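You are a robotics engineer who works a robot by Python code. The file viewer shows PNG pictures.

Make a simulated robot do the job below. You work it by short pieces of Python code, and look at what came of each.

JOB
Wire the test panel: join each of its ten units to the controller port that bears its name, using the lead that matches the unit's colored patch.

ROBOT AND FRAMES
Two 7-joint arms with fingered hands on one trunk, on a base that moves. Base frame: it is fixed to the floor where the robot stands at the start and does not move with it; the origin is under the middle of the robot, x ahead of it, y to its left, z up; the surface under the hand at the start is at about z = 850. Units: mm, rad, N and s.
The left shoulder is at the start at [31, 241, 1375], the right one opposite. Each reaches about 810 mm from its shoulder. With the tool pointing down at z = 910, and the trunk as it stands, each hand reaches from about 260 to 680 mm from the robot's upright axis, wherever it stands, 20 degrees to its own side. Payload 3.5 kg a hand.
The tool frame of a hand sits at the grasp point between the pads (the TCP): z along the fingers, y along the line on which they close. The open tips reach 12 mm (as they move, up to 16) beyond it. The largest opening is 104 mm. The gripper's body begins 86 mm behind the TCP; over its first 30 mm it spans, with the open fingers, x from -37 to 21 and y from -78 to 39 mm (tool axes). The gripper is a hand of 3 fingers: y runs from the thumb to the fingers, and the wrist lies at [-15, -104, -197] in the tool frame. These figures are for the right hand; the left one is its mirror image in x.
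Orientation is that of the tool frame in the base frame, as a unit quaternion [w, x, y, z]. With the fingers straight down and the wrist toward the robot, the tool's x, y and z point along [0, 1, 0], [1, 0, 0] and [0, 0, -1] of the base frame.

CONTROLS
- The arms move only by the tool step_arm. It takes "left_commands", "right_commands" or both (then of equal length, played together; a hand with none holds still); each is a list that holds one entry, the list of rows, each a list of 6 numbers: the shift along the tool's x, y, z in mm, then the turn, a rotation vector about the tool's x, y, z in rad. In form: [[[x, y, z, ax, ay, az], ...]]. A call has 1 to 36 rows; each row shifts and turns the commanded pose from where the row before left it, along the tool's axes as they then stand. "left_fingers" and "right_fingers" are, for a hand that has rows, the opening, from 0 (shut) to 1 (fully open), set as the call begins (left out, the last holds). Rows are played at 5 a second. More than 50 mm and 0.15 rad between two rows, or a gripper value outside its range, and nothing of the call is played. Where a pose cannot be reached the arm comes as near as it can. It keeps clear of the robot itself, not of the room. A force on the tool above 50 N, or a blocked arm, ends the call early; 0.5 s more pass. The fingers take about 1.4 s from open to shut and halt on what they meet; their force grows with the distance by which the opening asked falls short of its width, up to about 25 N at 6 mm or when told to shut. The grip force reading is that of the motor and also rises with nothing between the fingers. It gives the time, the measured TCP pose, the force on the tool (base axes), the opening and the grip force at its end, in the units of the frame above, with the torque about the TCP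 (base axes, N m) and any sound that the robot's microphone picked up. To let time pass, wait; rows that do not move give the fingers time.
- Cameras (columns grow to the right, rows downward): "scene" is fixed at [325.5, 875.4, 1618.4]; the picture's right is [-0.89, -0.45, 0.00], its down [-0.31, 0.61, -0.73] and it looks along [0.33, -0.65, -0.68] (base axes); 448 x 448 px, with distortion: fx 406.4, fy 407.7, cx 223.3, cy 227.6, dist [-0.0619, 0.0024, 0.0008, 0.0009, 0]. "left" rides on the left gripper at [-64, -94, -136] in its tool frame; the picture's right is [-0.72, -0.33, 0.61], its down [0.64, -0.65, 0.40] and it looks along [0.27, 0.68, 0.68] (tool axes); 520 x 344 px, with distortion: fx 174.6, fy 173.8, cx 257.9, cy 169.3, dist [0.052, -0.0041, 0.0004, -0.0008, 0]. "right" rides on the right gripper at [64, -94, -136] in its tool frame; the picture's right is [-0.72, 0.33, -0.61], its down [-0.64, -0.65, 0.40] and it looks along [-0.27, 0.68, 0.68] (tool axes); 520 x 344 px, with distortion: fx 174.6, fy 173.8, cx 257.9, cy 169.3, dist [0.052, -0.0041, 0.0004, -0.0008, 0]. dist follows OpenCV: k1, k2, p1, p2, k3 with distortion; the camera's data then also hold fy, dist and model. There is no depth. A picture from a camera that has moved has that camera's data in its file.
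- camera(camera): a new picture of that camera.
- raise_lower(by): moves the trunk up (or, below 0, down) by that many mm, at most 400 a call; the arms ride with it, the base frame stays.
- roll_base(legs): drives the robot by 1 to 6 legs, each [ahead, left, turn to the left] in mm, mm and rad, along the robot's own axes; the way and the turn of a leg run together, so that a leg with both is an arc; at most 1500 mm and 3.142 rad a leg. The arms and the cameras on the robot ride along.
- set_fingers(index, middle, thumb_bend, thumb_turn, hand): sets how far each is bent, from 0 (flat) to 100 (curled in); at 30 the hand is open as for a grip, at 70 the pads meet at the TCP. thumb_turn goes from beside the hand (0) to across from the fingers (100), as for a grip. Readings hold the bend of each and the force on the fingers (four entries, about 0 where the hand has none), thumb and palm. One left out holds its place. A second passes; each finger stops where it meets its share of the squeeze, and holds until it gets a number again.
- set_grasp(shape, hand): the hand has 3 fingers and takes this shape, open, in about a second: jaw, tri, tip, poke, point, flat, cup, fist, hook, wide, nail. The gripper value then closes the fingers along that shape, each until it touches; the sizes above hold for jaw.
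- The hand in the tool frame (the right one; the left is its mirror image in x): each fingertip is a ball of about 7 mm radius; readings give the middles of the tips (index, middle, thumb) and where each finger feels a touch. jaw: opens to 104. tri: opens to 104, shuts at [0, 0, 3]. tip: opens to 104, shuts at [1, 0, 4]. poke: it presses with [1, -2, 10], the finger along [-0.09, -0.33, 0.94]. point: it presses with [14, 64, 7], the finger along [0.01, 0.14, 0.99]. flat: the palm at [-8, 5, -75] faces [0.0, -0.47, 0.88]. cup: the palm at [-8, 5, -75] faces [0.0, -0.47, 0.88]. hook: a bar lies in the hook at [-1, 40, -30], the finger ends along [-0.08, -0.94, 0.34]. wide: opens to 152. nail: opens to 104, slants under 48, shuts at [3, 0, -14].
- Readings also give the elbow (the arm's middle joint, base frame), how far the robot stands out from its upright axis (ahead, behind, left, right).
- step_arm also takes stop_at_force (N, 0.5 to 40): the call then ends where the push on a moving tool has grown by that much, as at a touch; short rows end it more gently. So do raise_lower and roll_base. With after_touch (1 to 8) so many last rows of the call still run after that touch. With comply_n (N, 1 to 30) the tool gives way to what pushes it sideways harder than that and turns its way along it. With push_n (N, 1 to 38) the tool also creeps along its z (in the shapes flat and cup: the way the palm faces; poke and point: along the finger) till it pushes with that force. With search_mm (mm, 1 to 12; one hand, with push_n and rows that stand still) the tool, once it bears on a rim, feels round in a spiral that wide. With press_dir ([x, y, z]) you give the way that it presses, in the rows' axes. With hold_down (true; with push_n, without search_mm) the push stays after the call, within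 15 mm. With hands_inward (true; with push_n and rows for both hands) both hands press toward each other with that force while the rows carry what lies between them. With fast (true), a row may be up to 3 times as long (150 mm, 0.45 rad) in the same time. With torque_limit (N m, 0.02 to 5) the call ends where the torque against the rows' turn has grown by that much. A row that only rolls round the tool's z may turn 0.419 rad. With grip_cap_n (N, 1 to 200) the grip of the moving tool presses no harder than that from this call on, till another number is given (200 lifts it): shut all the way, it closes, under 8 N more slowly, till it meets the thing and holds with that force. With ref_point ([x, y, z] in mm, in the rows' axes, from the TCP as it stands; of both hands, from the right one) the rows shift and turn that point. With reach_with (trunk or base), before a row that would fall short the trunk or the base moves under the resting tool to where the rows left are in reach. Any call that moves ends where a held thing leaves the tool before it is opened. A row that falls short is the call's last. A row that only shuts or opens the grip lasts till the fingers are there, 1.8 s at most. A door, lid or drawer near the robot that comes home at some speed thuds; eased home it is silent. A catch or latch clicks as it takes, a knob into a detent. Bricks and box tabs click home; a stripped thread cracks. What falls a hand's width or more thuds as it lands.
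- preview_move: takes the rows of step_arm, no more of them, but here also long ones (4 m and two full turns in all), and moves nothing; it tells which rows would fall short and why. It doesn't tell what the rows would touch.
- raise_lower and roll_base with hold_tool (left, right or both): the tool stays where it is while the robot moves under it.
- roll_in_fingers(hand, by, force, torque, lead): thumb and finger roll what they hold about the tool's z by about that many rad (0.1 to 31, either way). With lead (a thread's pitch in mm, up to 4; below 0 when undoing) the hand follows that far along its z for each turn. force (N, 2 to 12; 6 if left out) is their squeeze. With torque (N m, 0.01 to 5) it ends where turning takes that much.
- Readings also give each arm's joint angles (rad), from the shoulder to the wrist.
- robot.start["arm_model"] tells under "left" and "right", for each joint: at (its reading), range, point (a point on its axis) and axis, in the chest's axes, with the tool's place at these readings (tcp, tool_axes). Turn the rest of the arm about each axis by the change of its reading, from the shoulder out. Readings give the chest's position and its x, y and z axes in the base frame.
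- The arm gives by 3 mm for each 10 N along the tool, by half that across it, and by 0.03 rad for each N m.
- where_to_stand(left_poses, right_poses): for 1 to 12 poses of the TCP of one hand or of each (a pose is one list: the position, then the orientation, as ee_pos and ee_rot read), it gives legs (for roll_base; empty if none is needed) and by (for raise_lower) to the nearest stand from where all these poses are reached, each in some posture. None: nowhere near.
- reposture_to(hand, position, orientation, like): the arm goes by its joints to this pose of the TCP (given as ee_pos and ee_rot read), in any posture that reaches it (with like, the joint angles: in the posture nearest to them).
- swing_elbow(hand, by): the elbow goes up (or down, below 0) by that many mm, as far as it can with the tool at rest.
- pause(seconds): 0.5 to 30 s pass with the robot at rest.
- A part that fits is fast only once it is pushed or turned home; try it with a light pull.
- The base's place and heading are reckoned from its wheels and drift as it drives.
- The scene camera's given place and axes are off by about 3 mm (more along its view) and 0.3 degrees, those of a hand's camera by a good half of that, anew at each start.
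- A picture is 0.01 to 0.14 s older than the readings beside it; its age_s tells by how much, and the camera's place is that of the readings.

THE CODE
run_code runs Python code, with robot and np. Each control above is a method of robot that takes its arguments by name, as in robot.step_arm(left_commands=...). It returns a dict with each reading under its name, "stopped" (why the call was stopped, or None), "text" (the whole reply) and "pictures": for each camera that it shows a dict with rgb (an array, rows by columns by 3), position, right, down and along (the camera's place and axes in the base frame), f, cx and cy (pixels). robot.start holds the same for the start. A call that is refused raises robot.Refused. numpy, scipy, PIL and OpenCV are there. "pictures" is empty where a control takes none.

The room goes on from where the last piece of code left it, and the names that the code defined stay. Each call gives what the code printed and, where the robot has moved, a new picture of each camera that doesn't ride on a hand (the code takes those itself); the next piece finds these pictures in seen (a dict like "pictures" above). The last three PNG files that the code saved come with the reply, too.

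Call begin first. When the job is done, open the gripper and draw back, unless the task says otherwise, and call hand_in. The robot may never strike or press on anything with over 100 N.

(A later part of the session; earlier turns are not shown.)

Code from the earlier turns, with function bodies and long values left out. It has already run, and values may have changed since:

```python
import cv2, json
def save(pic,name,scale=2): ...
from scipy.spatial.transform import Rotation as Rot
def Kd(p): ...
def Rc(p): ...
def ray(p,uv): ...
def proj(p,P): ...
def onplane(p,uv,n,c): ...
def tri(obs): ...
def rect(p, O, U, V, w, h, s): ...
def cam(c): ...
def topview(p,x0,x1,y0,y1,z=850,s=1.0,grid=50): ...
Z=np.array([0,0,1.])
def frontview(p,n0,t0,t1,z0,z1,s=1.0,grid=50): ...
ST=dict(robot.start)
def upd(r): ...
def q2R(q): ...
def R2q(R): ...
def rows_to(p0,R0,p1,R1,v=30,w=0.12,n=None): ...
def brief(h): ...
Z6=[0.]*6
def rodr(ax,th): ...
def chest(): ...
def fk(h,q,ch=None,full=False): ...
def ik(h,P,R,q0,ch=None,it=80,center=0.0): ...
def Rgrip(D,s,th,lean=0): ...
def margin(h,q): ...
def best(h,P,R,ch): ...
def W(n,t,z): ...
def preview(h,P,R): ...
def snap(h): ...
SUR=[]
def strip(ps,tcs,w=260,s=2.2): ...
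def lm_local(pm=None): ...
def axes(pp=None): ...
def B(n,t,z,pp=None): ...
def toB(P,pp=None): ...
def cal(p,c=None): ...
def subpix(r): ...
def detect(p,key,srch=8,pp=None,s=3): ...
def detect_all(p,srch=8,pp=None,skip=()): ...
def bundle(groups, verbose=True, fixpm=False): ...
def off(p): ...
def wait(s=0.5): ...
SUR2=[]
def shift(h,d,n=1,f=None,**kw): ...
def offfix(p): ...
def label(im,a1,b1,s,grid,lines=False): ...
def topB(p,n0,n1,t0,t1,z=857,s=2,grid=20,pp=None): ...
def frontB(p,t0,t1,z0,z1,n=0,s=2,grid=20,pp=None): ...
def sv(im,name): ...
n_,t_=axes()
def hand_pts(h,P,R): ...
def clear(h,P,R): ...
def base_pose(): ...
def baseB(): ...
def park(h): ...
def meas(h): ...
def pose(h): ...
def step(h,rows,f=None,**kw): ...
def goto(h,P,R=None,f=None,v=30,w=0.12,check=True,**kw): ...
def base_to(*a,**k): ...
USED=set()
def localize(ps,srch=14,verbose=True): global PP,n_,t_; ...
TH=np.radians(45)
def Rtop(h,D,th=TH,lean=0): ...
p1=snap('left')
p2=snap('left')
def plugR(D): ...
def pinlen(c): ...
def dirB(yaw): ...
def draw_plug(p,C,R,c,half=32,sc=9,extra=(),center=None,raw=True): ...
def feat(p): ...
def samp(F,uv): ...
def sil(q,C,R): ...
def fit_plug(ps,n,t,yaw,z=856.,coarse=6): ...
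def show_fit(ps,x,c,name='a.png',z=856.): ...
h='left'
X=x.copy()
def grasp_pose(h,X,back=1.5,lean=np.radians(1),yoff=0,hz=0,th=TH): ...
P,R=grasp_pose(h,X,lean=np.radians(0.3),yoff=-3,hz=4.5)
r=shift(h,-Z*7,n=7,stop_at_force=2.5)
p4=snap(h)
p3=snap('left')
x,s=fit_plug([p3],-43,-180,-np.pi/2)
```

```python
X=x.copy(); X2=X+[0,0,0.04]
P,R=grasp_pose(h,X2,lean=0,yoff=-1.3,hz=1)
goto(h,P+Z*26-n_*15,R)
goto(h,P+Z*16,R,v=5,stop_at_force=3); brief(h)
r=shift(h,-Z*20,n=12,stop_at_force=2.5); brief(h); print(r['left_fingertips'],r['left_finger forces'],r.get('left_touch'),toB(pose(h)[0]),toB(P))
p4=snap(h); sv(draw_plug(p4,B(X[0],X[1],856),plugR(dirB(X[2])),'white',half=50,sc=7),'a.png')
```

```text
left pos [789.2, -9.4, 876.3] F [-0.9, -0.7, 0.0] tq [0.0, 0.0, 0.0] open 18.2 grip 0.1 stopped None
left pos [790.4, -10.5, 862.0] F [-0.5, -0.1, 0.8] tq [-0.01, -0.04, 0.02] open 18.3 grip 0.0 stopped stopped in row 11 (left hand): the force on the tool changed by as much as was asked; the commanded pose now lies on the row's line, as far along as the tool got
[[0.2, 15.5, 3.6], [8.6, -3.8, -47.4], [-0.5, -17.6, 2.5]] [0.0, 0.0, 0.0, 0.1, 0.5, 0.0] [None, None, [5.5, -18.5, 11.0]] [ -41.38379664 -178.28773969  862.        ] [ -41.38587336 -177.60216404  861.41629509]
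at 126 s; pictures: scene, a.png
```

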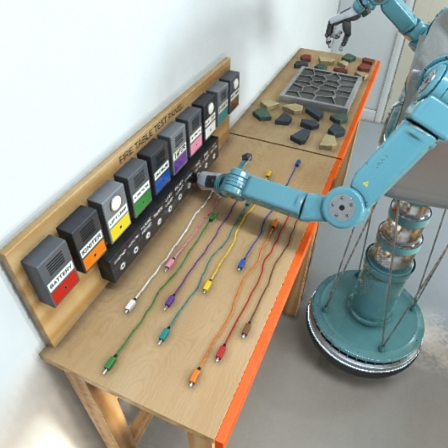

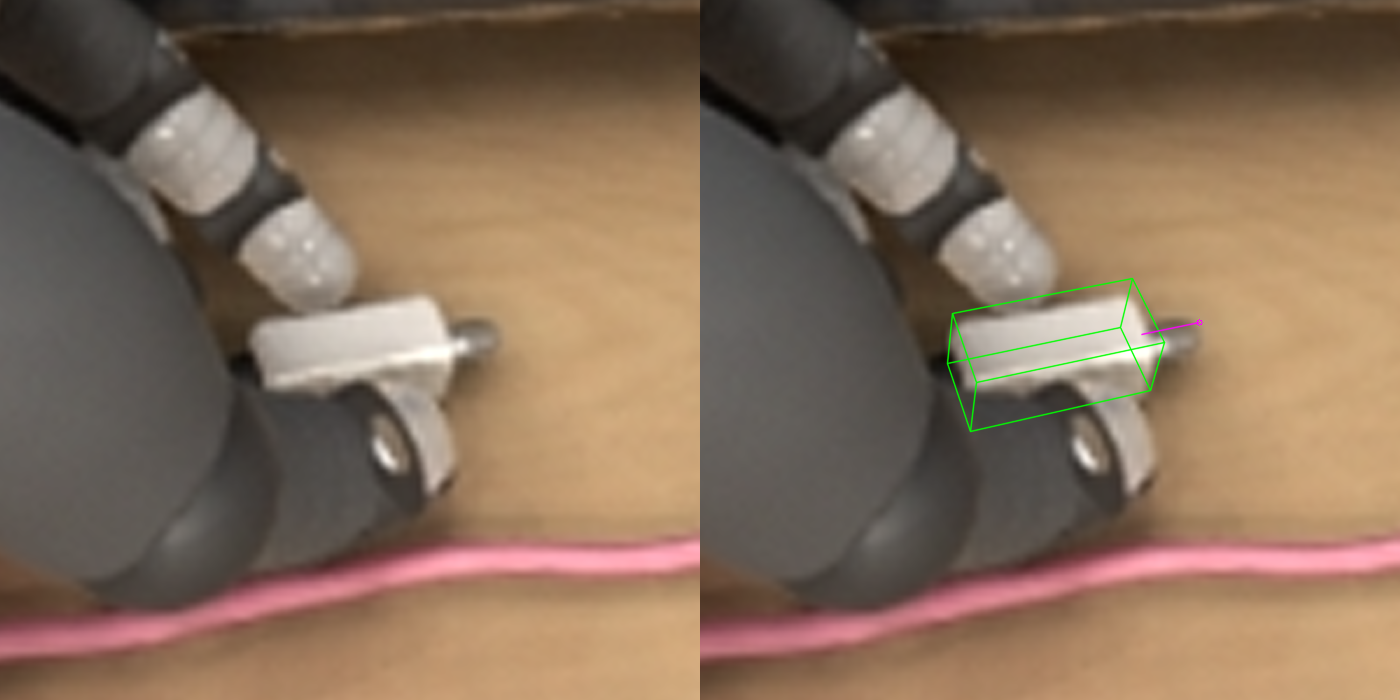

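```python
def tact(h): print(' tips',ST[h+'_fingertips'][0],ST[h+'_fingertips'][2],'ff',ST[h+'_finger forces'],'touch',LASTR.get(h+'_touch'))
_upd=upd
def upd(r):
    global LASTR; LASTR=r
    return _upd(r)
r=step(h,[Z6]*5,f=0,grip_cap_n=12); brief(h); tact(h)
p5=snap(h)
r=shift(h,Z*12-n_*3,n=4); brief(h); tact(h)
p6=snap(h)
C=B(X[0],X[1],856)
sv(np.hstack([draw_plug(p,C,None,'white',half=45,sc=7,raw=False,center=p['P']) for p in(p5,p6)]),'a.png')
```

```text
left pos [790.4, -10.4, 861.8] F [0.3, 0.1, 0.9] tq [-0.01, 0.01, 0.0] open 9.4 grip 5.4 stopped None
 tips [-0.9, 10.5, 4.2] [-1.0, -13.7, 3.0] ff [4.5, 0.1, 0.0, 0.0, 4.9, 0.0] touch [[-1.3, 5.5, 3.6], None, [-1.4, -7.5, 3.9]]
left pos [787.6, -8.8, 872.9] F [0.4, 0.2, -0.6] tq [-0.02, 0.02, 0.01] open 9.4 grip 5.8 stopped None
 tips [-0.9, 10.5, 4.2] [-0.3, -12.3, 3.0] ff [4.6, 0.0, 0.0, 0.0, 4.7, 0.0] touch [[-1.5, 4.8, 3.2], None, [-1.4, -7.3, 3.1]]
at 128 s; pictures: scene, a.png
```

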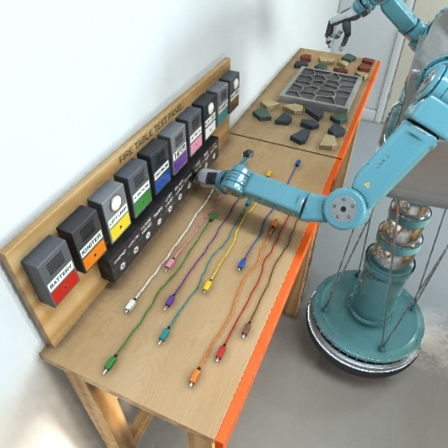

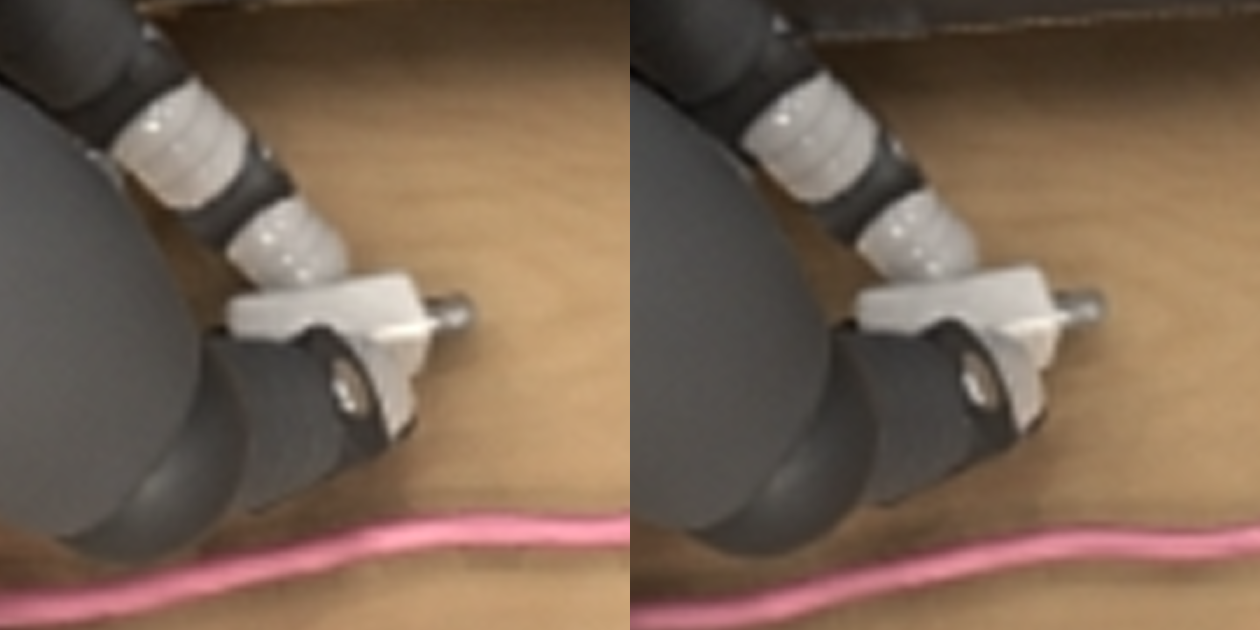

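```python
r=step(h,[Z6]*4,f=0,grip_cap_n=200); brief(h); tact(h)
p7=snap(h)
wait(2); brief(h); tact(h)
r=shift(h,Z*30-n_*25,n=4); brief(h); tact(h)
p8=snap(h)
sv(np.hstack([draw_plug(p,C,None,'white',half=45,sc=7,raw=False,center=p['P']) for p in(p7,p8)]),'a.png')
```

```text
left pos [787.7, -8.7, 872.8] F [1.2, -0.1, 0.4] tq [0.02, 0.0, 0.03] open 8.4 grip 11.6 stopped None
 tips [-0.9, 10.5, 4.2] [-0.5, -12.4, 2.3] ff [10.1, 0.0, 0.0, 0.0, 10.0, 0.1] touch [[-1.0, 5.5, 4.3], None, [-1.1, -7.2, 2.7]]
left pos [787.7, -8.8, 872.8] F [-0.5, -0.3, 0.7] tq [0.01, 0.0, -0.02] open 8.5 grip 10.8 stopped None
 tips [-0.9, 10.5, 4.2] [-0.5, -12.4, 2.3] ff [10.1, 0.0, 0.1, 0.0, 10.1, 0.1] touch [[-1.6, 5.2, 3.8], None, [-1.7, -6.4, 3.0]]
left pos [763.0, -9.9, 903.2] F [0.7, 0.7, -0.5] tq [-0.04, 0.01, -0.01] open 8.5 grip 10.9 stopped None
 tips [-0.9, 10.5, 4.2] [-0.5, -12.4, 2.3] ff [10.1, 0.0, 0.0, 0.0, 10.0, 0.1] touch [[0.0, 5.2, 4.3], None, [-1.4, -7.0, 3.3]]
at 133 s; pictures: scene, a.png
```

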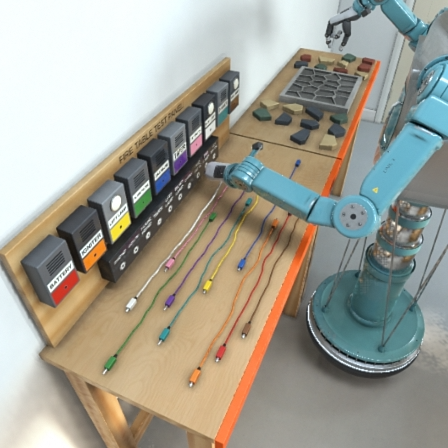

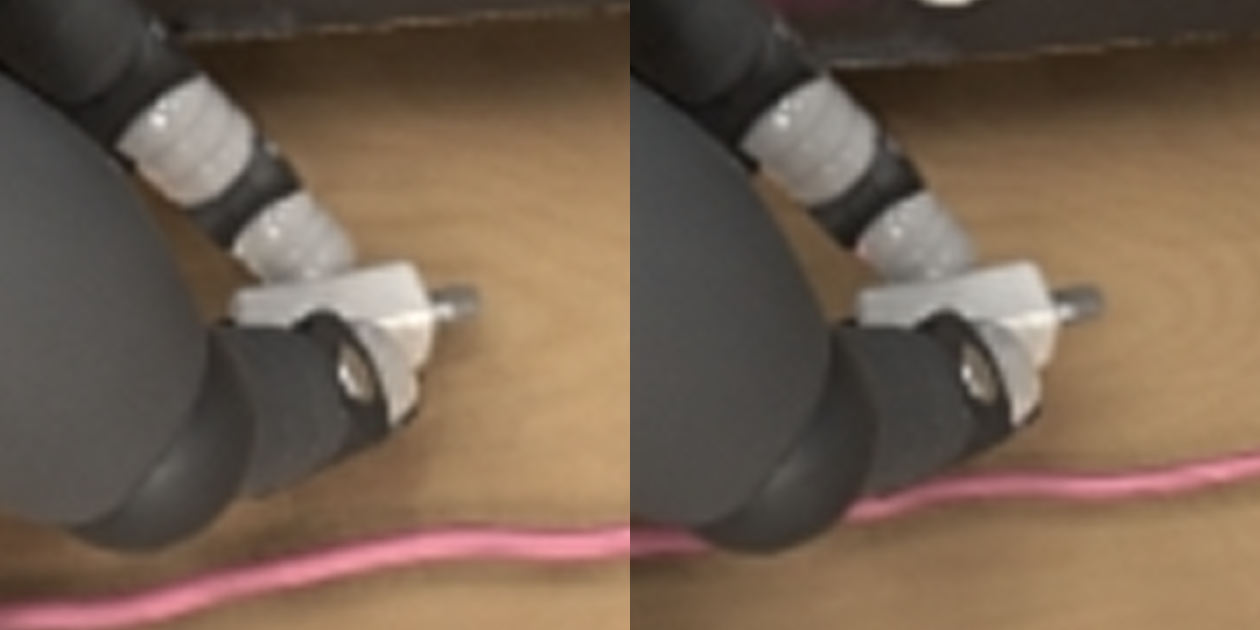

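```python
G={}
def inhand(h,a=2.0,v=-4.2,y=-0.9,pitch=0,yaw=0,th=TH,c0=(-1.2,0,3.5)):
    s=1 if h=='right' else -1
    d=np.array([s*np.cos(th),0,np.sin(th)]); u=np.array([s*np.sin(th),0,-np.cos(th)]); l=np.cross(u,d)
    Rp=np.c_[d,l,u]@Rot.from_euler('zy',[yaw,-pitch]).as_matrix()
    c=np.array([-s*c0[0],y,c0[2]])
    return c+Rp[:,0]*a+Rp[:,2]*v,Rp
def toolcam(p):
    # the hand camera in its tool frame (mean of the readings)
    q=dict(p); m=TC[p['hand']]; q['position']=m[0]; q['right'],q['down'],q['along']=m[1]; return q
def measR(p): return p['P'],p['R']
def mk_tc():
    out={}
    for hh in('left','right'):
        ps=[p for p in SUR+SUR2 if p['hand']==hh]
        pos=np.mean([p['R'].T@(p['position']-p['P']) for p in ps],0); M=np.mean([Rc(p)@p['R'] for p in ps],0)
        print(hh,pos,np.std([p['R'].T@(p['position']-p['P']) for p in ps],0)); u,s,vt=np.linalg.svd(M); out[hh]=(pos,u@vt)
    return out
TC=mk_tc()
def sock(k,c): return B(*lm_local()[k,c])
Rin=Rtop(h,n_)
goto(h,B(-95,-90,935),Rtop(h,dirB(-0.8)))
goto(h,B(-70,-28,918),Rin); wait(); p9=snap(h); print(ST['left_joint angles'],toB(ST['left_elbow'])); tact(h)
Cg,Rg=inhand(h)
sv(draw_plug(toolcam(p9),Cg,Rg,'white',half=36,sc=10),'a.png'); save(p9,'b.png')
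```

```text
left [ -63.57986505  -94.48472467 -135.10176773] [1.0392814  0.80352385 0.87312413]
right [  63.82359678  -93.11887052 -135.66021884] [0.81488519 0.845461   0.2688796 ]
[0.246, 0.192, -0.126, 1.742, -0.571, -1.297, 1.991] [-491.02420447  -96.84755521  987.6       ]
 tips [-1.7, 8.8, 4.3] [-1.5, -12.0, 3.4] ff [9.6, 0.0, 0.0, 0.1, 9.5, 0.1] touch [[-1.4, 5.4, 3.7], None, [-1.0, -7.5, 3.1]]
at 137 s; pictures: scene, a.png, b.png
```

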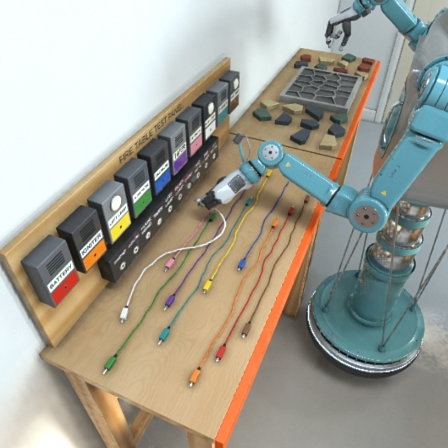

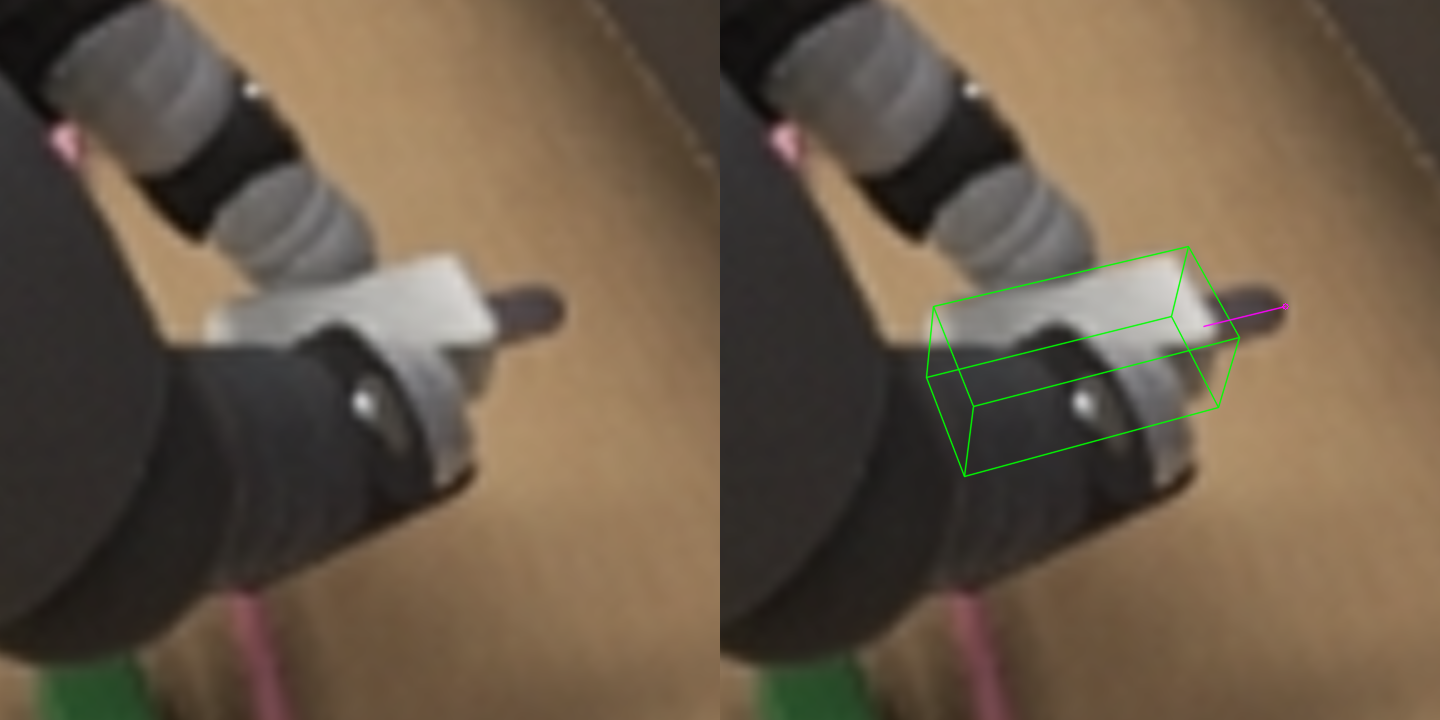

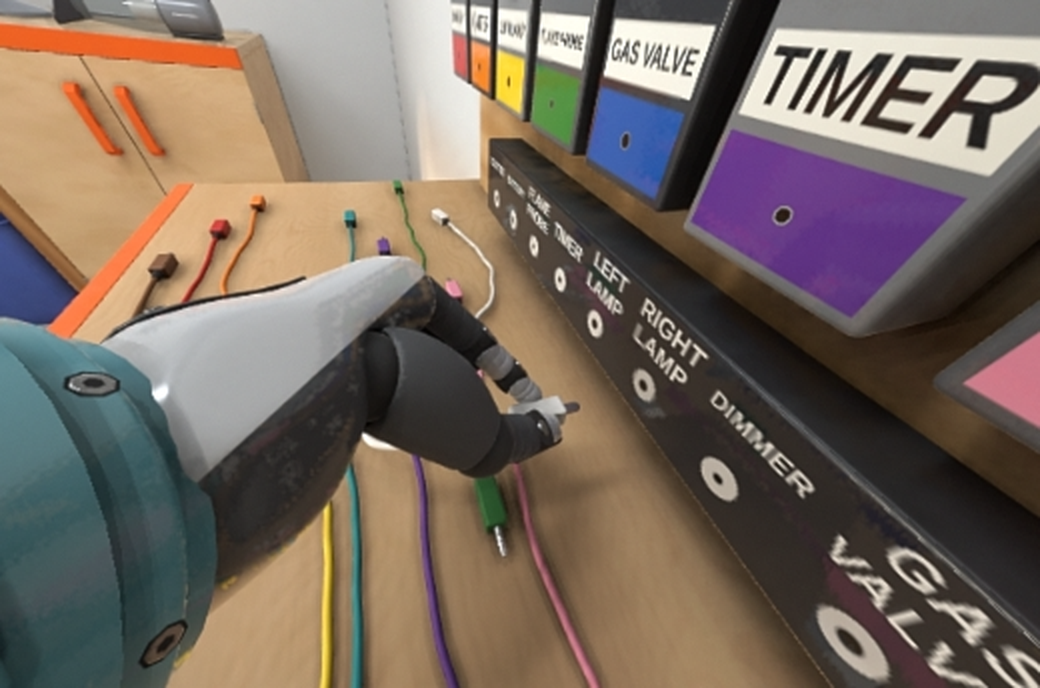

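```python
Pm,Rm=meas(h); print(Rm.T@(p9['position']-Pm), np.round(Rc(p9)@Rm,3))
localize([p9]); print({k:np.round(v[2],1) for k,v in p9['det'].items()})
def tool_for(h,Cg,Rg,c,tip):
    # tool pose that puts the pin's tip at `tip`, pointing along n
    R0=Rtop(h,n_); d=R0@Rg[:,0]; ax=np.cross(d,n_); R=Rot.from_rotvec(ax/max(np.linalg.norm(ax),1e-9)*np.arcsin(np.linalg.norm(ax))).as_matrix()@R0
    return tip-R@(Cg+Rg[:,0]*(14+pinlen(c))),R
Cg,Rg=inhand(h,a=1.5,y=-1.1)
S_=sock('P','white'); P,R=tool_for(h,Cg,Rg,'white',S_-n_*8)
print(clear(h,P+n_*17.5,R))
goto(h,P,R,v=10); wait(); p10=snap(h); localize([p9,p10]); print({k:np.round(v[2],1) for k,v in p10['det'].items()})
Pm,Rm=meas(h); print(Rm.T@(p10['position']-Pm))
S_=sock('P','white')
sv(draw_plug(p10,Pm+Rm@Cg,Rm@Rg,'white',half=36,sc=10,extra=[(S_,(255,0,0)),(S_-n_*8,(0,255,255))],center=S_-n_*15),'a.png')
print(toB(Pm+Rm@(Cg+Rg[:,0]*23.5))-toB(S_))
```

```text
[ -63.74498119  -93.89103406 -135.36890742] [[-0.719 -0.327  0.614]
 [ 0.641 -0.653  0.403]
 [ 0.269  0.683  0.679]]
PP [8.221718e+02 1.718216e+02 4.990000e-02] change [-1.1004  2.2701  0.0024] n det [9] cost 2.3
{('U', 'green'): array([0. , 0.5, 0.7]), ('U', 'blue'): array([-0. ,  0.3,  0.6]), ('U', 'purple'): array([-0. ,  0. ,  0.5]), ('P', 'green'): array([-0. ,  0.6,  1.1]), ('P', 'purple'): array([-0. ,  0.9,  0.8]), ('P', 'yellow'): array([-0. ,  0.9,  0.6]), ('P', 'white'): array([-0. ,  0.8,  0.4]), ('P', 'teal'): array([0. , 0.6, 0.3]), ('P', 'blue'): array([-0. ,  0.4,  0. ])}
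panel 8(itip) bench 56(itip)
PP [8.223857e+02 1.722132e+02 5.030000e-02] change [0.2139 0.3917 0.0004] n det [10, 5] cost 4.9
{('U', 'blue'): array([0. , 0.2, 0.1]), ('U', 'purple'): array([-0. ,  0.2, -0.2]), ('P', 'yellow'): array([-0. ,  1.7, -0.5]), ('P', 'white'): array([-0. ,  1.5, -0.8]), ('P', 'teal'): array([ 0. ,  1.1, -1. ])}
[ -63.71970843  -93.67279899 -135.80992411]
[-7.54025837  0.07449906 -0.27755466]
at 139 s; pictures: scene, a.png
```

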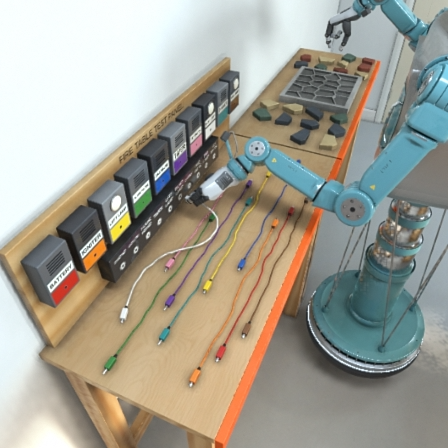

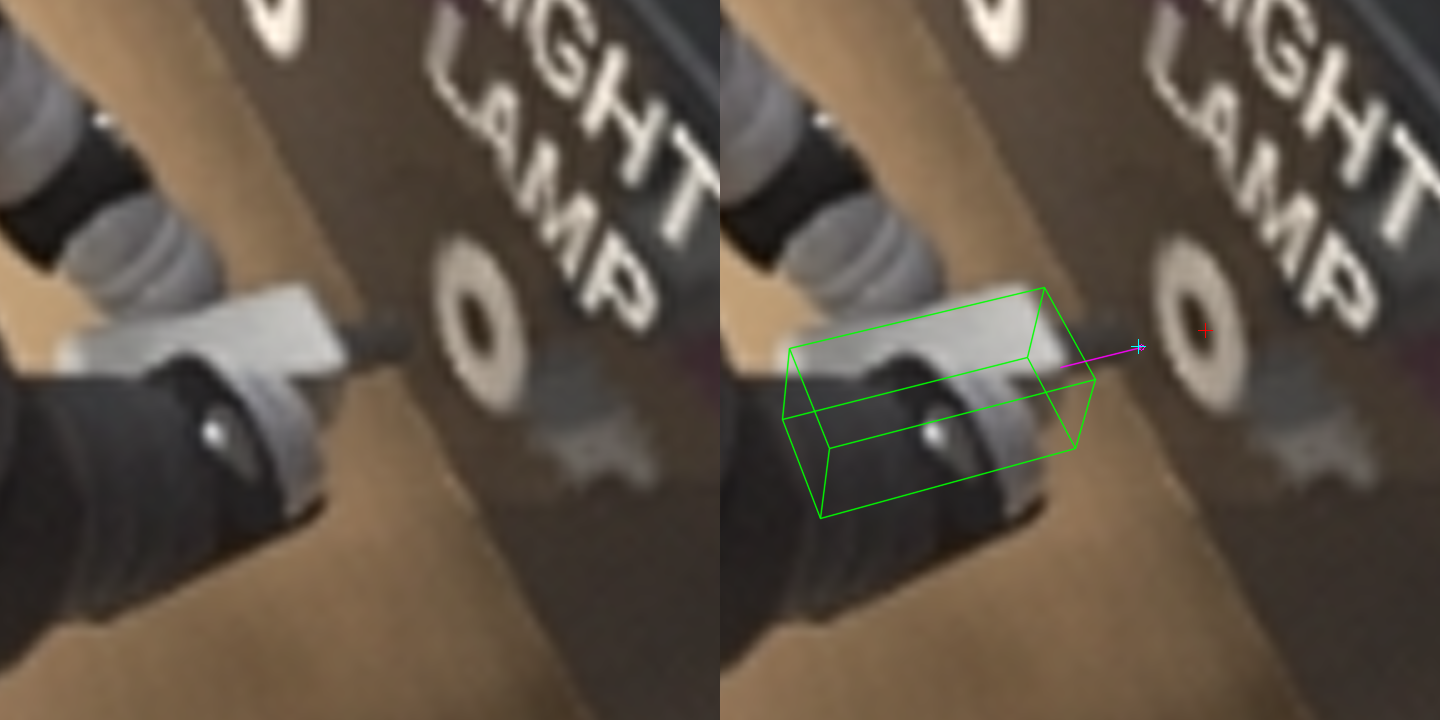

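```python
def tipB(h,c,m=True):
    Pm,Rm=meas(h) if m else pose(h); return toB(Pm+Rm@(Cg+Rg[:,0]*(14+pinlen(c))))
def FB(h):
    F=np.array(LASTR.get(h+'_mean force',ST[h+'_wrist_force'])); return np.round([F@n_,F@t_,F[2]],1)
def look(h,c,S_,name='a.png',sc=9):
    p=snap(h); Pm,Rm=meas(h)
    im=draw_plug(p,Pm+Rm@Cg,Rm@Rg,c,half=36,sc=sc,extra=[(S_,(255,0,0))],center=S_-n_*15)
    if name: sv(im,name)
    return p,im
r=shift(h,n_*19,n=19,stop_at_force=4); brief(h); tact(h); print(np.round(tipB(h,'white')-toB(S_),1),FB(h)); print(r['text'][-400:])
p11,_=look(h,'white',S_)
```

```text
left pos [802.3, 143.2, 917.3] F [-1.3, -0.2, -1.1] tq [-0.02, 0.02, 0.0] open 7.7 grip 23.4 stopped stopped in row 16 (left hand): the force on the tool changed by as much as was asked; the commanded pose now lies on the row's line, as far along as the tool got
 tips [-1.7, 8.8, 4.3] [-0.2, -11.2, 2.2] ff [23.8, 0.0, 0.0, 0.1, 22.8, 0.0] touch [[-0.8, 4.9, 2.7], None, [-0.4, -6.9, 2.5]]
[ 6.2 -0.6  1.2] [-1.3 -0.1 -1.1]
p): [-369.0, 385.0]
robot x, y, heading: [224.1, -247.7, 0.042]
stands out: [609.0, 240.0, 406.0, 589.0]
chest position: [253.1, -245.7, 1274.1]
chest axes: [[0.9957, 0.0483, -0.0785], [-0.0484, 0.9988, -0.0001], [0.0784, 0.0039, 0.9969]]
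stopped in row 16 (left hand): the force on the tool changed by as much as was asked; the commanded pose now lies on the row's line, as far along as the tool got
at 143 s; pictures: scene, a.png
```

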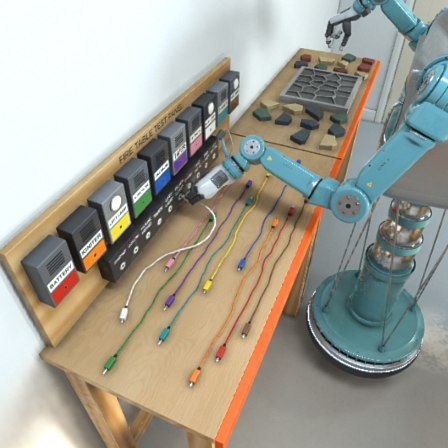

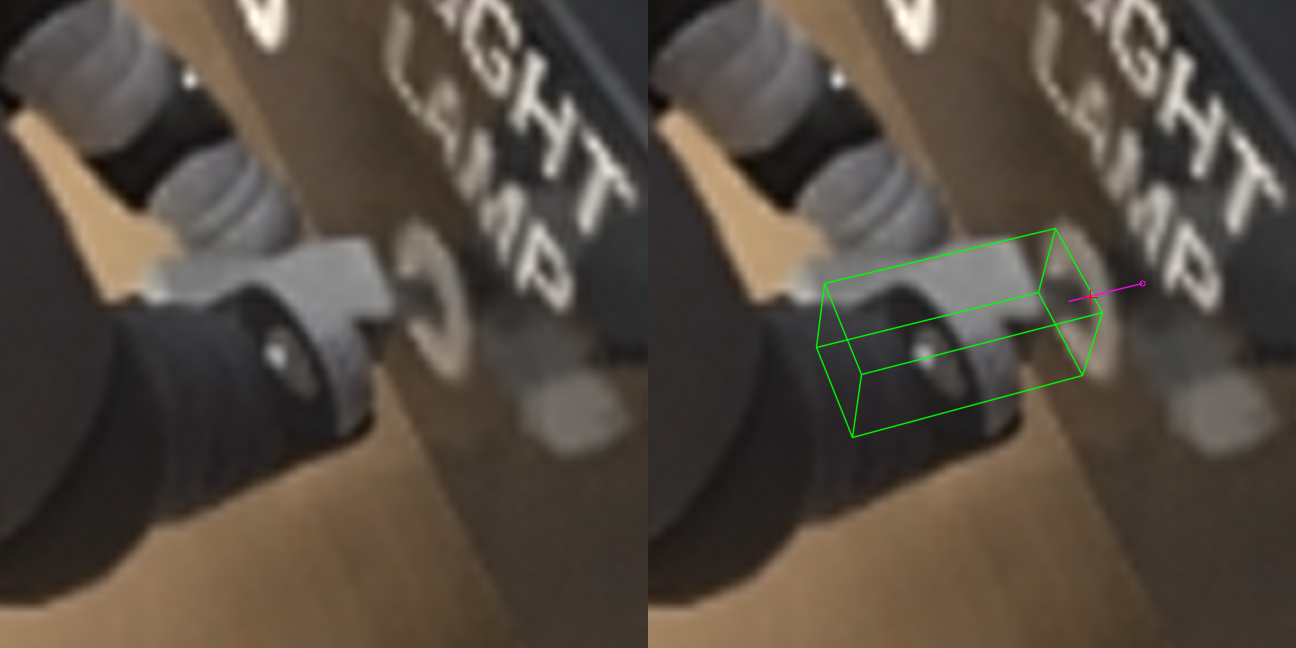

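```python
def crop(p,u=272,v=204,hw=32,hh=24,sc=12,gain=1.0,gamma=1.0):
    M=np.array([[sc,0,(hw-u)*sc],[0,sc,(hh-v)*sc]],float)
    im=cv2.warpAffine(p['rgb'],M,(2*hw*sc,2*hh*sc),flags=cv2.INTER_CUBIC).astype(np.float32)/255
    im=(np.clip(im*gain,0,1)**gamma*255).astype(np.uint8)
    for x in range((u-hw)//10*10+10,u+hw,10): cv2.line(im,((x-u+hw)*sc,0),((x-u+hw)*sc,8),(255,0,0),1); cv2.putText(im,str(x),((x-u+hw)*sc-12,20),0,0.4,(255,255,0),1)
    for y in range((v-hh)//10*10+10,v+hh,10): cv2.line(im,(0,(y-v+hh)*sc),(8,(y-v+hh)*sc),(255,0,0),1); cv2.putText(im,str(y),(10,(y-v+hh)*sc+4),0,0.4,(255,255,0),1)
    return im
sv(np.vstack([np.hstack([crop(p10,gain=1.5,gamma=.8),crop(p11,gain=1.5,gamma=.8)]),np.hstack([crop(p9,gain=1.2,gamma=.8),crop(p8)])]),'a.png')
```

```text
at 143 s; pictures: a.png
```

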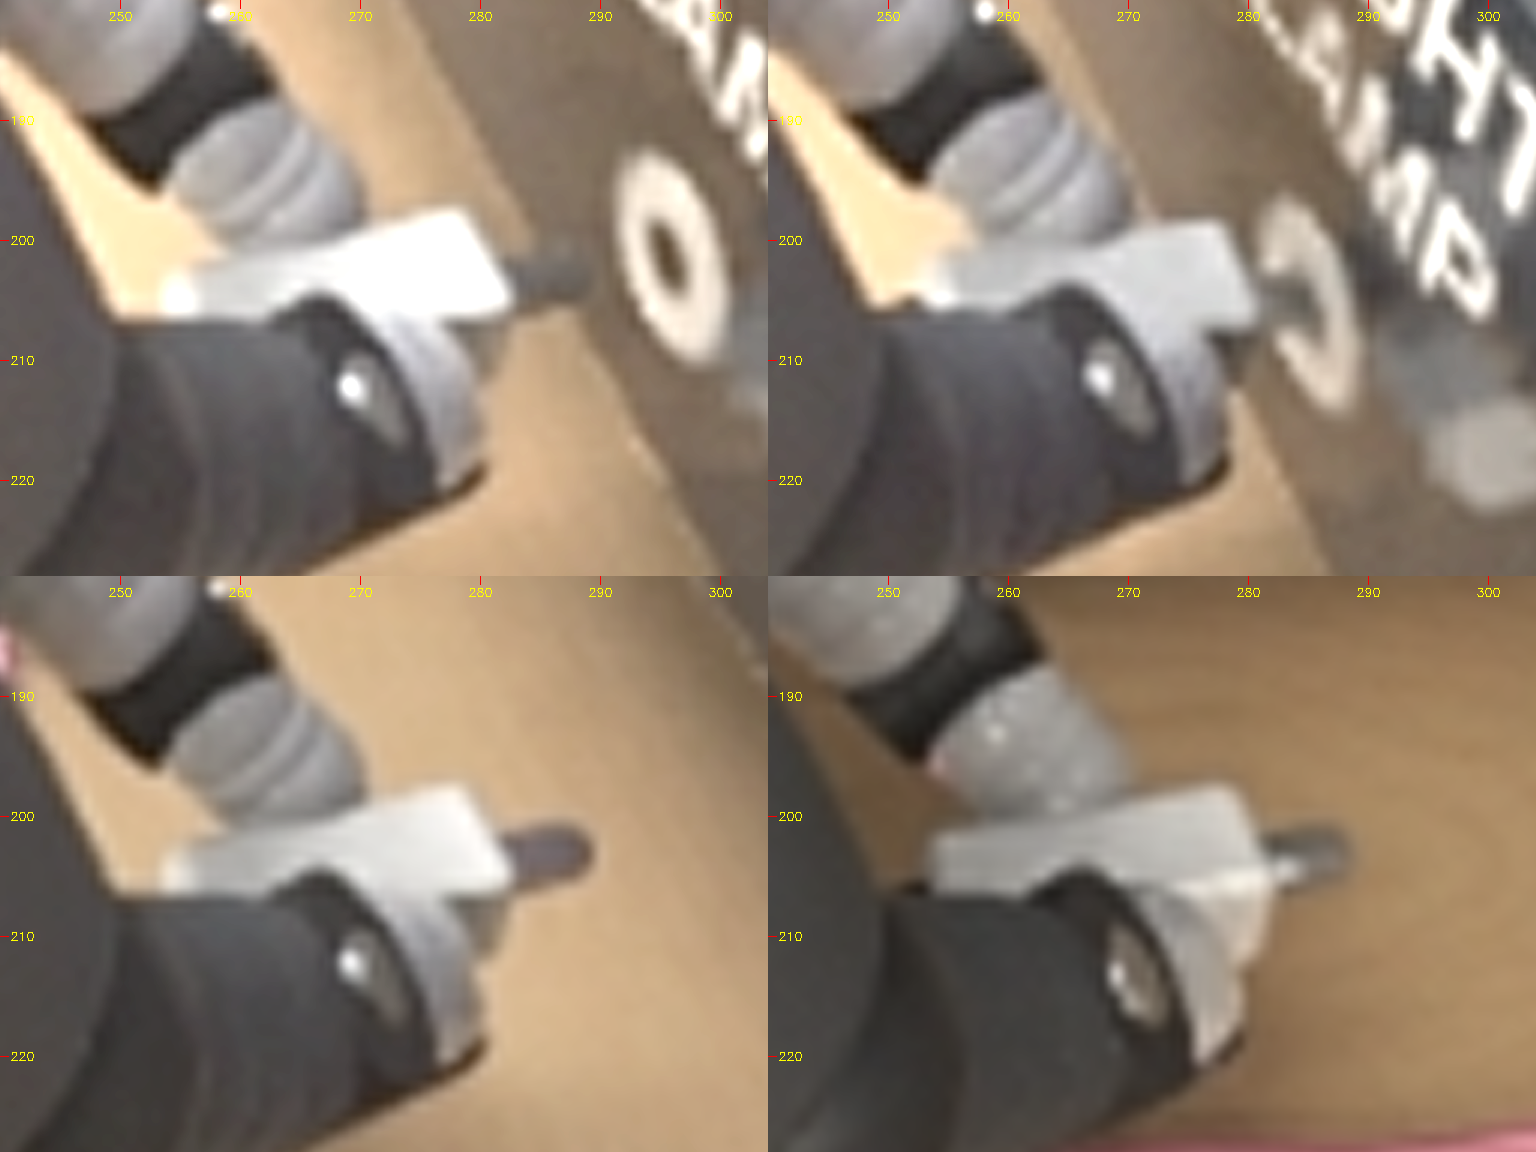

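```python
def snd(r): 
    return [l for l in r['text'].split('\n') if 'sound' in l.lower() or 'click' in l.lower() or 'hear' in l.lower()]
for i in range(8):
    p0,R0=pose(h); r=step(h,[[*map(float,R0.T@n_*1.2),0,0,0],Z6,Z6,Z6])
    print(np.round(tipB(h,'white')-toB(S_),1),FB(h),ST['left_finger forces'][0],snd(r),r['stopped'])
    if FB(h)[0]<-9: break
tact(h)
p12=snap(h); sv(np.hstack([crop(p11,gain=1.5,gamma=.8),crop(p12,gain=1.5,gamma=.8)]),'a.png')
```

```text
[ 6.3 -0.6  1.3] [-3.3  0.9  0.1] 22.6 [] None
[ 6.5 -0.9  1.4] [-4.4  1.4  0.1] 23.3 [] None
[ 5.4 -0.4  1.2] [-7.   1.1  0.9] 23.2 [] None
[ 5.8 -0.4  1.4] [-8.9  0.6  1. ] 23.0 [] None
[ 5.3 -0.6  1.4] [-10.8  -0.4   1.2] 22.7 [] None
 tips [-1.7, 8.8, 4.3] [-0.2, -11.2, 2.2] ff [22.7, 0.0, 0.0, 0.0, 24.0, 0.0] touch [[-1.3, 4.9, 2.9], None, [0.0, -7.1, 3.8]]
at 147 s; pictures: scene, a.png
```

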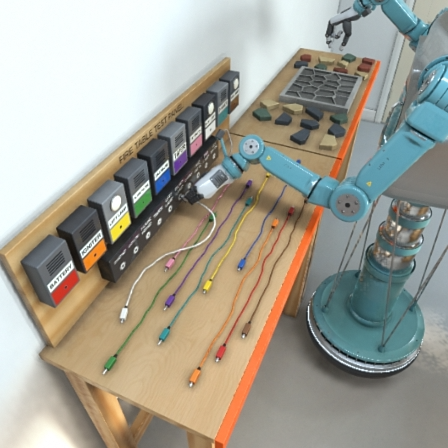

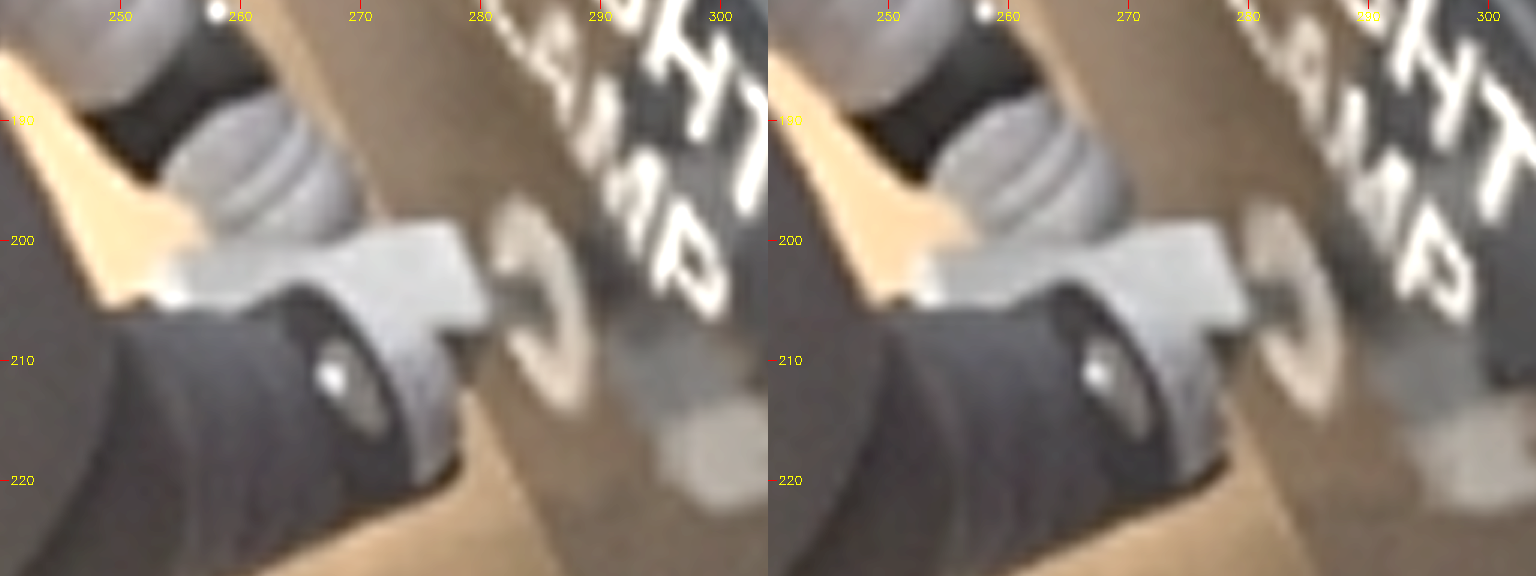

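```python
def push(h,c,F,rots=None,n=5,**kw):
    p0,R0=meas(h); tip=Cg+Rg[:,0]*(14+pinlen(c)-3)
    rows=[[0,0,0,*map(float,R0.T@np.array(w))] for w in (rots or [])]+[Z6]*n
    r=step(h,rows,push_n=F,press_dir=[float(v) for v in R0.T@n_],ref_point=[float(v) for v in tip],**kw)
    print('push',F,np.round(tipB(h,c)-toB(S_),1),FB(h),ST[h+'_finger forces'][0],snd(r),r['stopped']); return r
r=push(h,'white',10,[Z*0.022]*4); print(r['text'][-300:])
p13=snap(h); sv(np.hstack([crop(p12,gain=1.5,gamma=.8),crop(p13,gain=1.5,gamma=.8)]),'a.png'); tact(h)
```

```text
push 10 [ 7.6 -0.4  2.2] [-10.   -0.5   0.4] 22.9 [] None
bout the tool's z of: [6.283, -3.491]
trunk travel left (down, up): [-369.0, 385.0]
robot x, y, heading: [224.1, -247.7, 0.042]
stands out: [613.0, 240.0, 399.0, 590.0]
chest position: [251.4, -246.4, 1274.7]
chest axes: [[0.9958, 0.0484, -0.0777], [-0.0485, 0.9988, 0.0001], [0.0776, 0.0036, 0.997]]
 tips [-1.7, 8.8, 4.3] [-1.1, -11.0, 2.1] ff [22.9, 0.0, 0.1, 0.1, 23.7, 0.0] touch [[-1.1, 4.5, 3.1], None, [-0.9, -6.7, 3.5]]
at 149 s; pictures: scene, a.png
```

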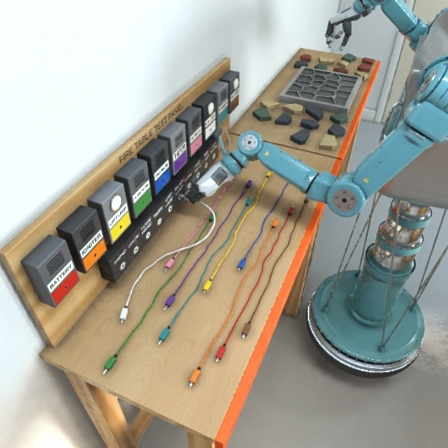

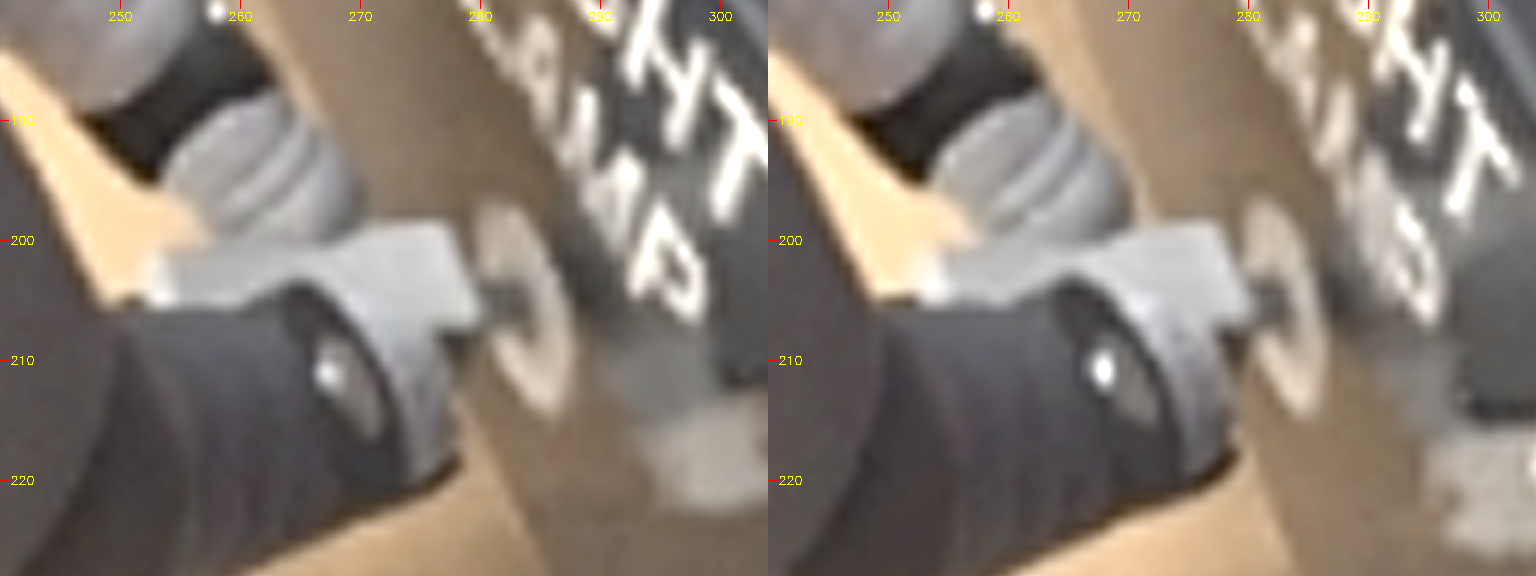

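```python
ims=[]
for F in (14,18):
    r=push(h,'white',F,n=8); p14=snap(h); ims.append(crop(p14,gain=1.5,gamma=.8)); tact(h)
    if snd(r): break
print(r['text'])
sv(np.hstack(ims),'a.png')
```

```text
push 14 [8.5 0.3 0.3] [-12.2  -1.2   1. ] 23.0 [] None
 tips [-1.7, 8.8, 4.3] [-0.1, -10.9, 2.6] ff [23.0, 0.0, 0.1, 0.0, 23.9, 0.0] touch [[-0.6, 4.8, 2.3], None, [0.3, -6.7, 3.1]]
push 18 [13.9 -0.   0.5] [-14.3  -1.6   0.8] 23.9 ['heard: snap'] None
 tips [-1.7, 8.8, 4.3] [2.4, -10.5, 2.3] ff [23.9, 0.0, 0.0, 0.0, 25.5, 0.0] touch [[-0.3, 5.9, 3.3], None, [2.0, -6.8, 2.5]]
time_s: 153.2
left_ee_pos: [810.1, 141.7, 916.8]
left_ee_rot: [0.38, -0.065, 0.922, 0.028]
left_wrist_force: [-13.7, -2.2, 0.6]
left_mean force: [-14.16, -2.28, 0.75]
left_torque: [-0.03, 0.02, 0.07]
left_opening: 6.9
left_grip_force: 25.3
left_shape: tip
left_bend: [68.0, 100.0, 66.0, 100.0]
left_finger forces: [23.9, 0.0, 0.0, 0.0, 25.5, 0.0]
left_fingertips: [[-1.7, 8.8, 4.3], [9.1, -3.5, -58.6], [2.4, -10.5, 2.3]]
left_touch: [[-0.3, 5.9, 3.3], -, [2.0, -6.8, 2.5]]
left_joint angles: [0.48, 0.155, -0.182, 1.429, -0.628, -1.312, 2.11]
left_elbow: [402.7, 44.0, 1007.6]
right_ee_pos: [630.0, -629.3, 1118.8]
right_ee_rot: [0.001, 0.759, 0.651, 0.001]
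right_wrist_force: [-0.1, 0.2, -0.9]
right_mean force: [0.11, -0.19, -0.01]
right_torque: [0.02, -0.01, -0.02]
right_opening: 23.4
right_grip_force: 0.1
right_shape: tip
right_bend: [60.0, 93.0, 61.0, 100.0]
right_finger forces: [0.0, 0.0, 0.0, 0.0, 0.1, 0.1]
right_fingertips: [[-0.2, 20.5, 3.8], [-9.1, -4.6, -47.0], [0.1, -21.3, 3.1]]
right_joint angles: [0.197, 1.098, 0.335, 2.328, 1.014, -1.747, 0.679]
right_elbow: [342.4, -754.2, 1146.5]
left joints allow a turn about the tool's z of: [6.283, -3.491]
trunk travel left (down, up): [-369.0, 385.0]
robot x, y, heading: [224.1, -247.7, 0.042]
stands out: [617.0, 240.0, 399.0, 590.0]
chest position: [250.4, -247.2, 1274.2]
chest axes: [[0.9958, 0.0484, -0.0772], [-0.0485, 0.9988, 0.0002], [0.0771, 0.0036, 0.997]]
heard: snap
at 153 s; pictures: scene, a.png
```

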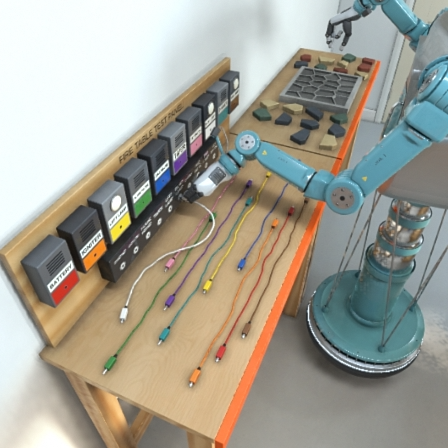

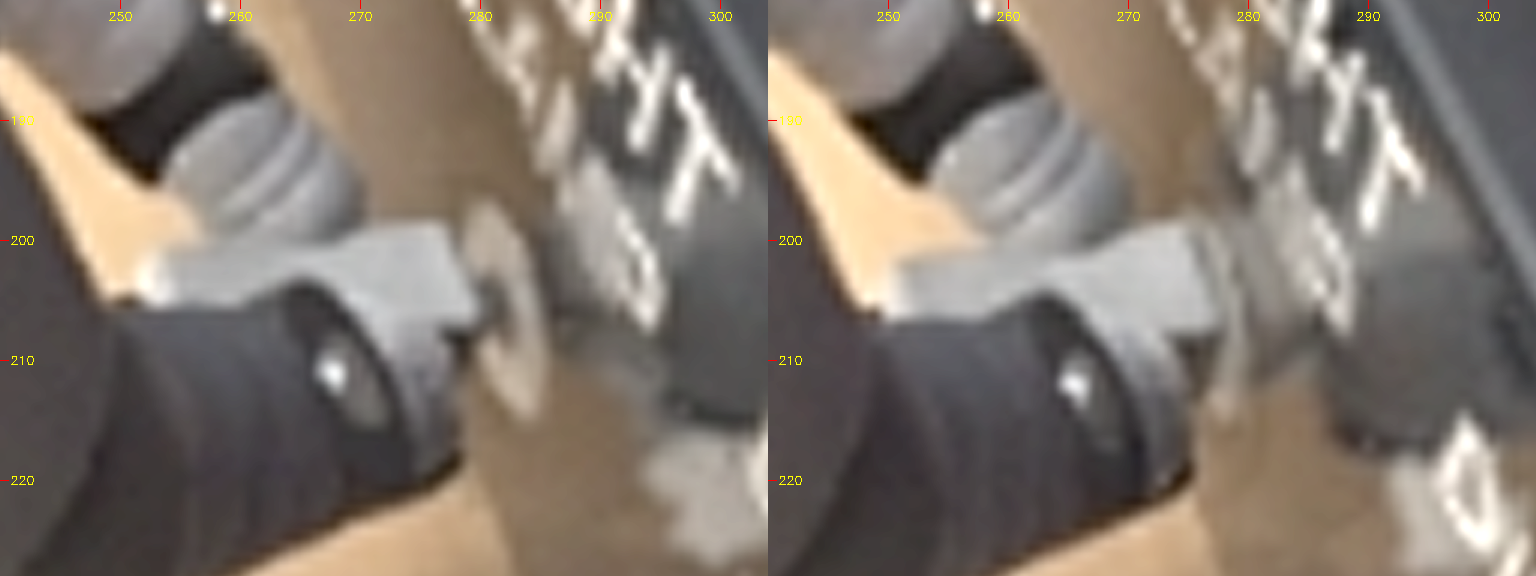

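```python
def nudge(h,d):
    p0,R0=meas(h); r=step(h,[[*map(float,R0.T@np.array(d)),0,0,0],Z6,Z6,Z6]); return r
wait(); print(FB(h))
for i in range(8):
    F=FB(h)
    if F[0]>2.2: break
    r=nudge(h,n_*np.clip((F[0]-3)*0.35,-3,-0.6)+t_*F[1]*0.15+Z*F[2]*0.15); print(np.round(tipB(h,'white')-toB(S_),1),FB(h),snd(r))
F=FB(h); r=nudge(h,n_*F[0]*0.4); print(FB(h))
r=step(h,[Z6]*4,f=0.2); brief(h); tact(h); print(snd(r))
p15=snap(h)
r=shift(h,-n_*25+Z*25,n=5); brief(h)
r=shift(h,-n_*45+Z*25,n=3); brief(h)
p16=snap(h); USED.add(('P','white'))
save(p16,'b.png')
sv(np.hstack([crop(p15,sc=8,gain=1.5,gamma=.8,hh=36,hw=36),draw_plug(p16,S_-n_*14,plugR(n_),'white',half=32,sc=9)]),'a.png')
```

```text
[-14.2  -1.1   0.8]
[13.7  0.9 -0.3] [-8.7 -0.3  0.1] []
[11.5 -0.5 -0.1] [-2.9  0.2 -1.5] []
[11.1 -0.5 -0. ] [-0.3  0.3 -2.7] []
[11.4 -0.1 -0. ] [ 0.4 -0.  -1.5] []
[11.1 -0.5 -0.1] [ 1.6  0.7 -2.5] []
[10.9 -0.4 -0.3] [ 2.4 -0.2 -0.8] []
[ 1.  -0.4 -0.4]
left pos [807.1, 141.2, 915.9] F [0.6, 0.0, -0.5] tq [0.03, -0.03, -0.01] open 21.2 grip 0.1 stopped None
 tips [-0.8, 17.9, 3.8] [0.0, -18.4, 2.6] ff [0.0, 0.1, 0.0, 0.0, 0.1, 0.0] touch None
[]
left pos [779.0, 141.9, 940.0] F [-0.9, 0.1, 0.0] tq [0.02, 0.01, 0.03] open 21.2 grip 0.0 stopped None
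left pos [736.1, 137.3, 964.9] F [0.4, 0.9, 0.1] tq [-0.02, 0.03, -0.02] open 21.2 grip 0.0 stopped None
at 165 s; pictures: scene, b.png, a.png
```

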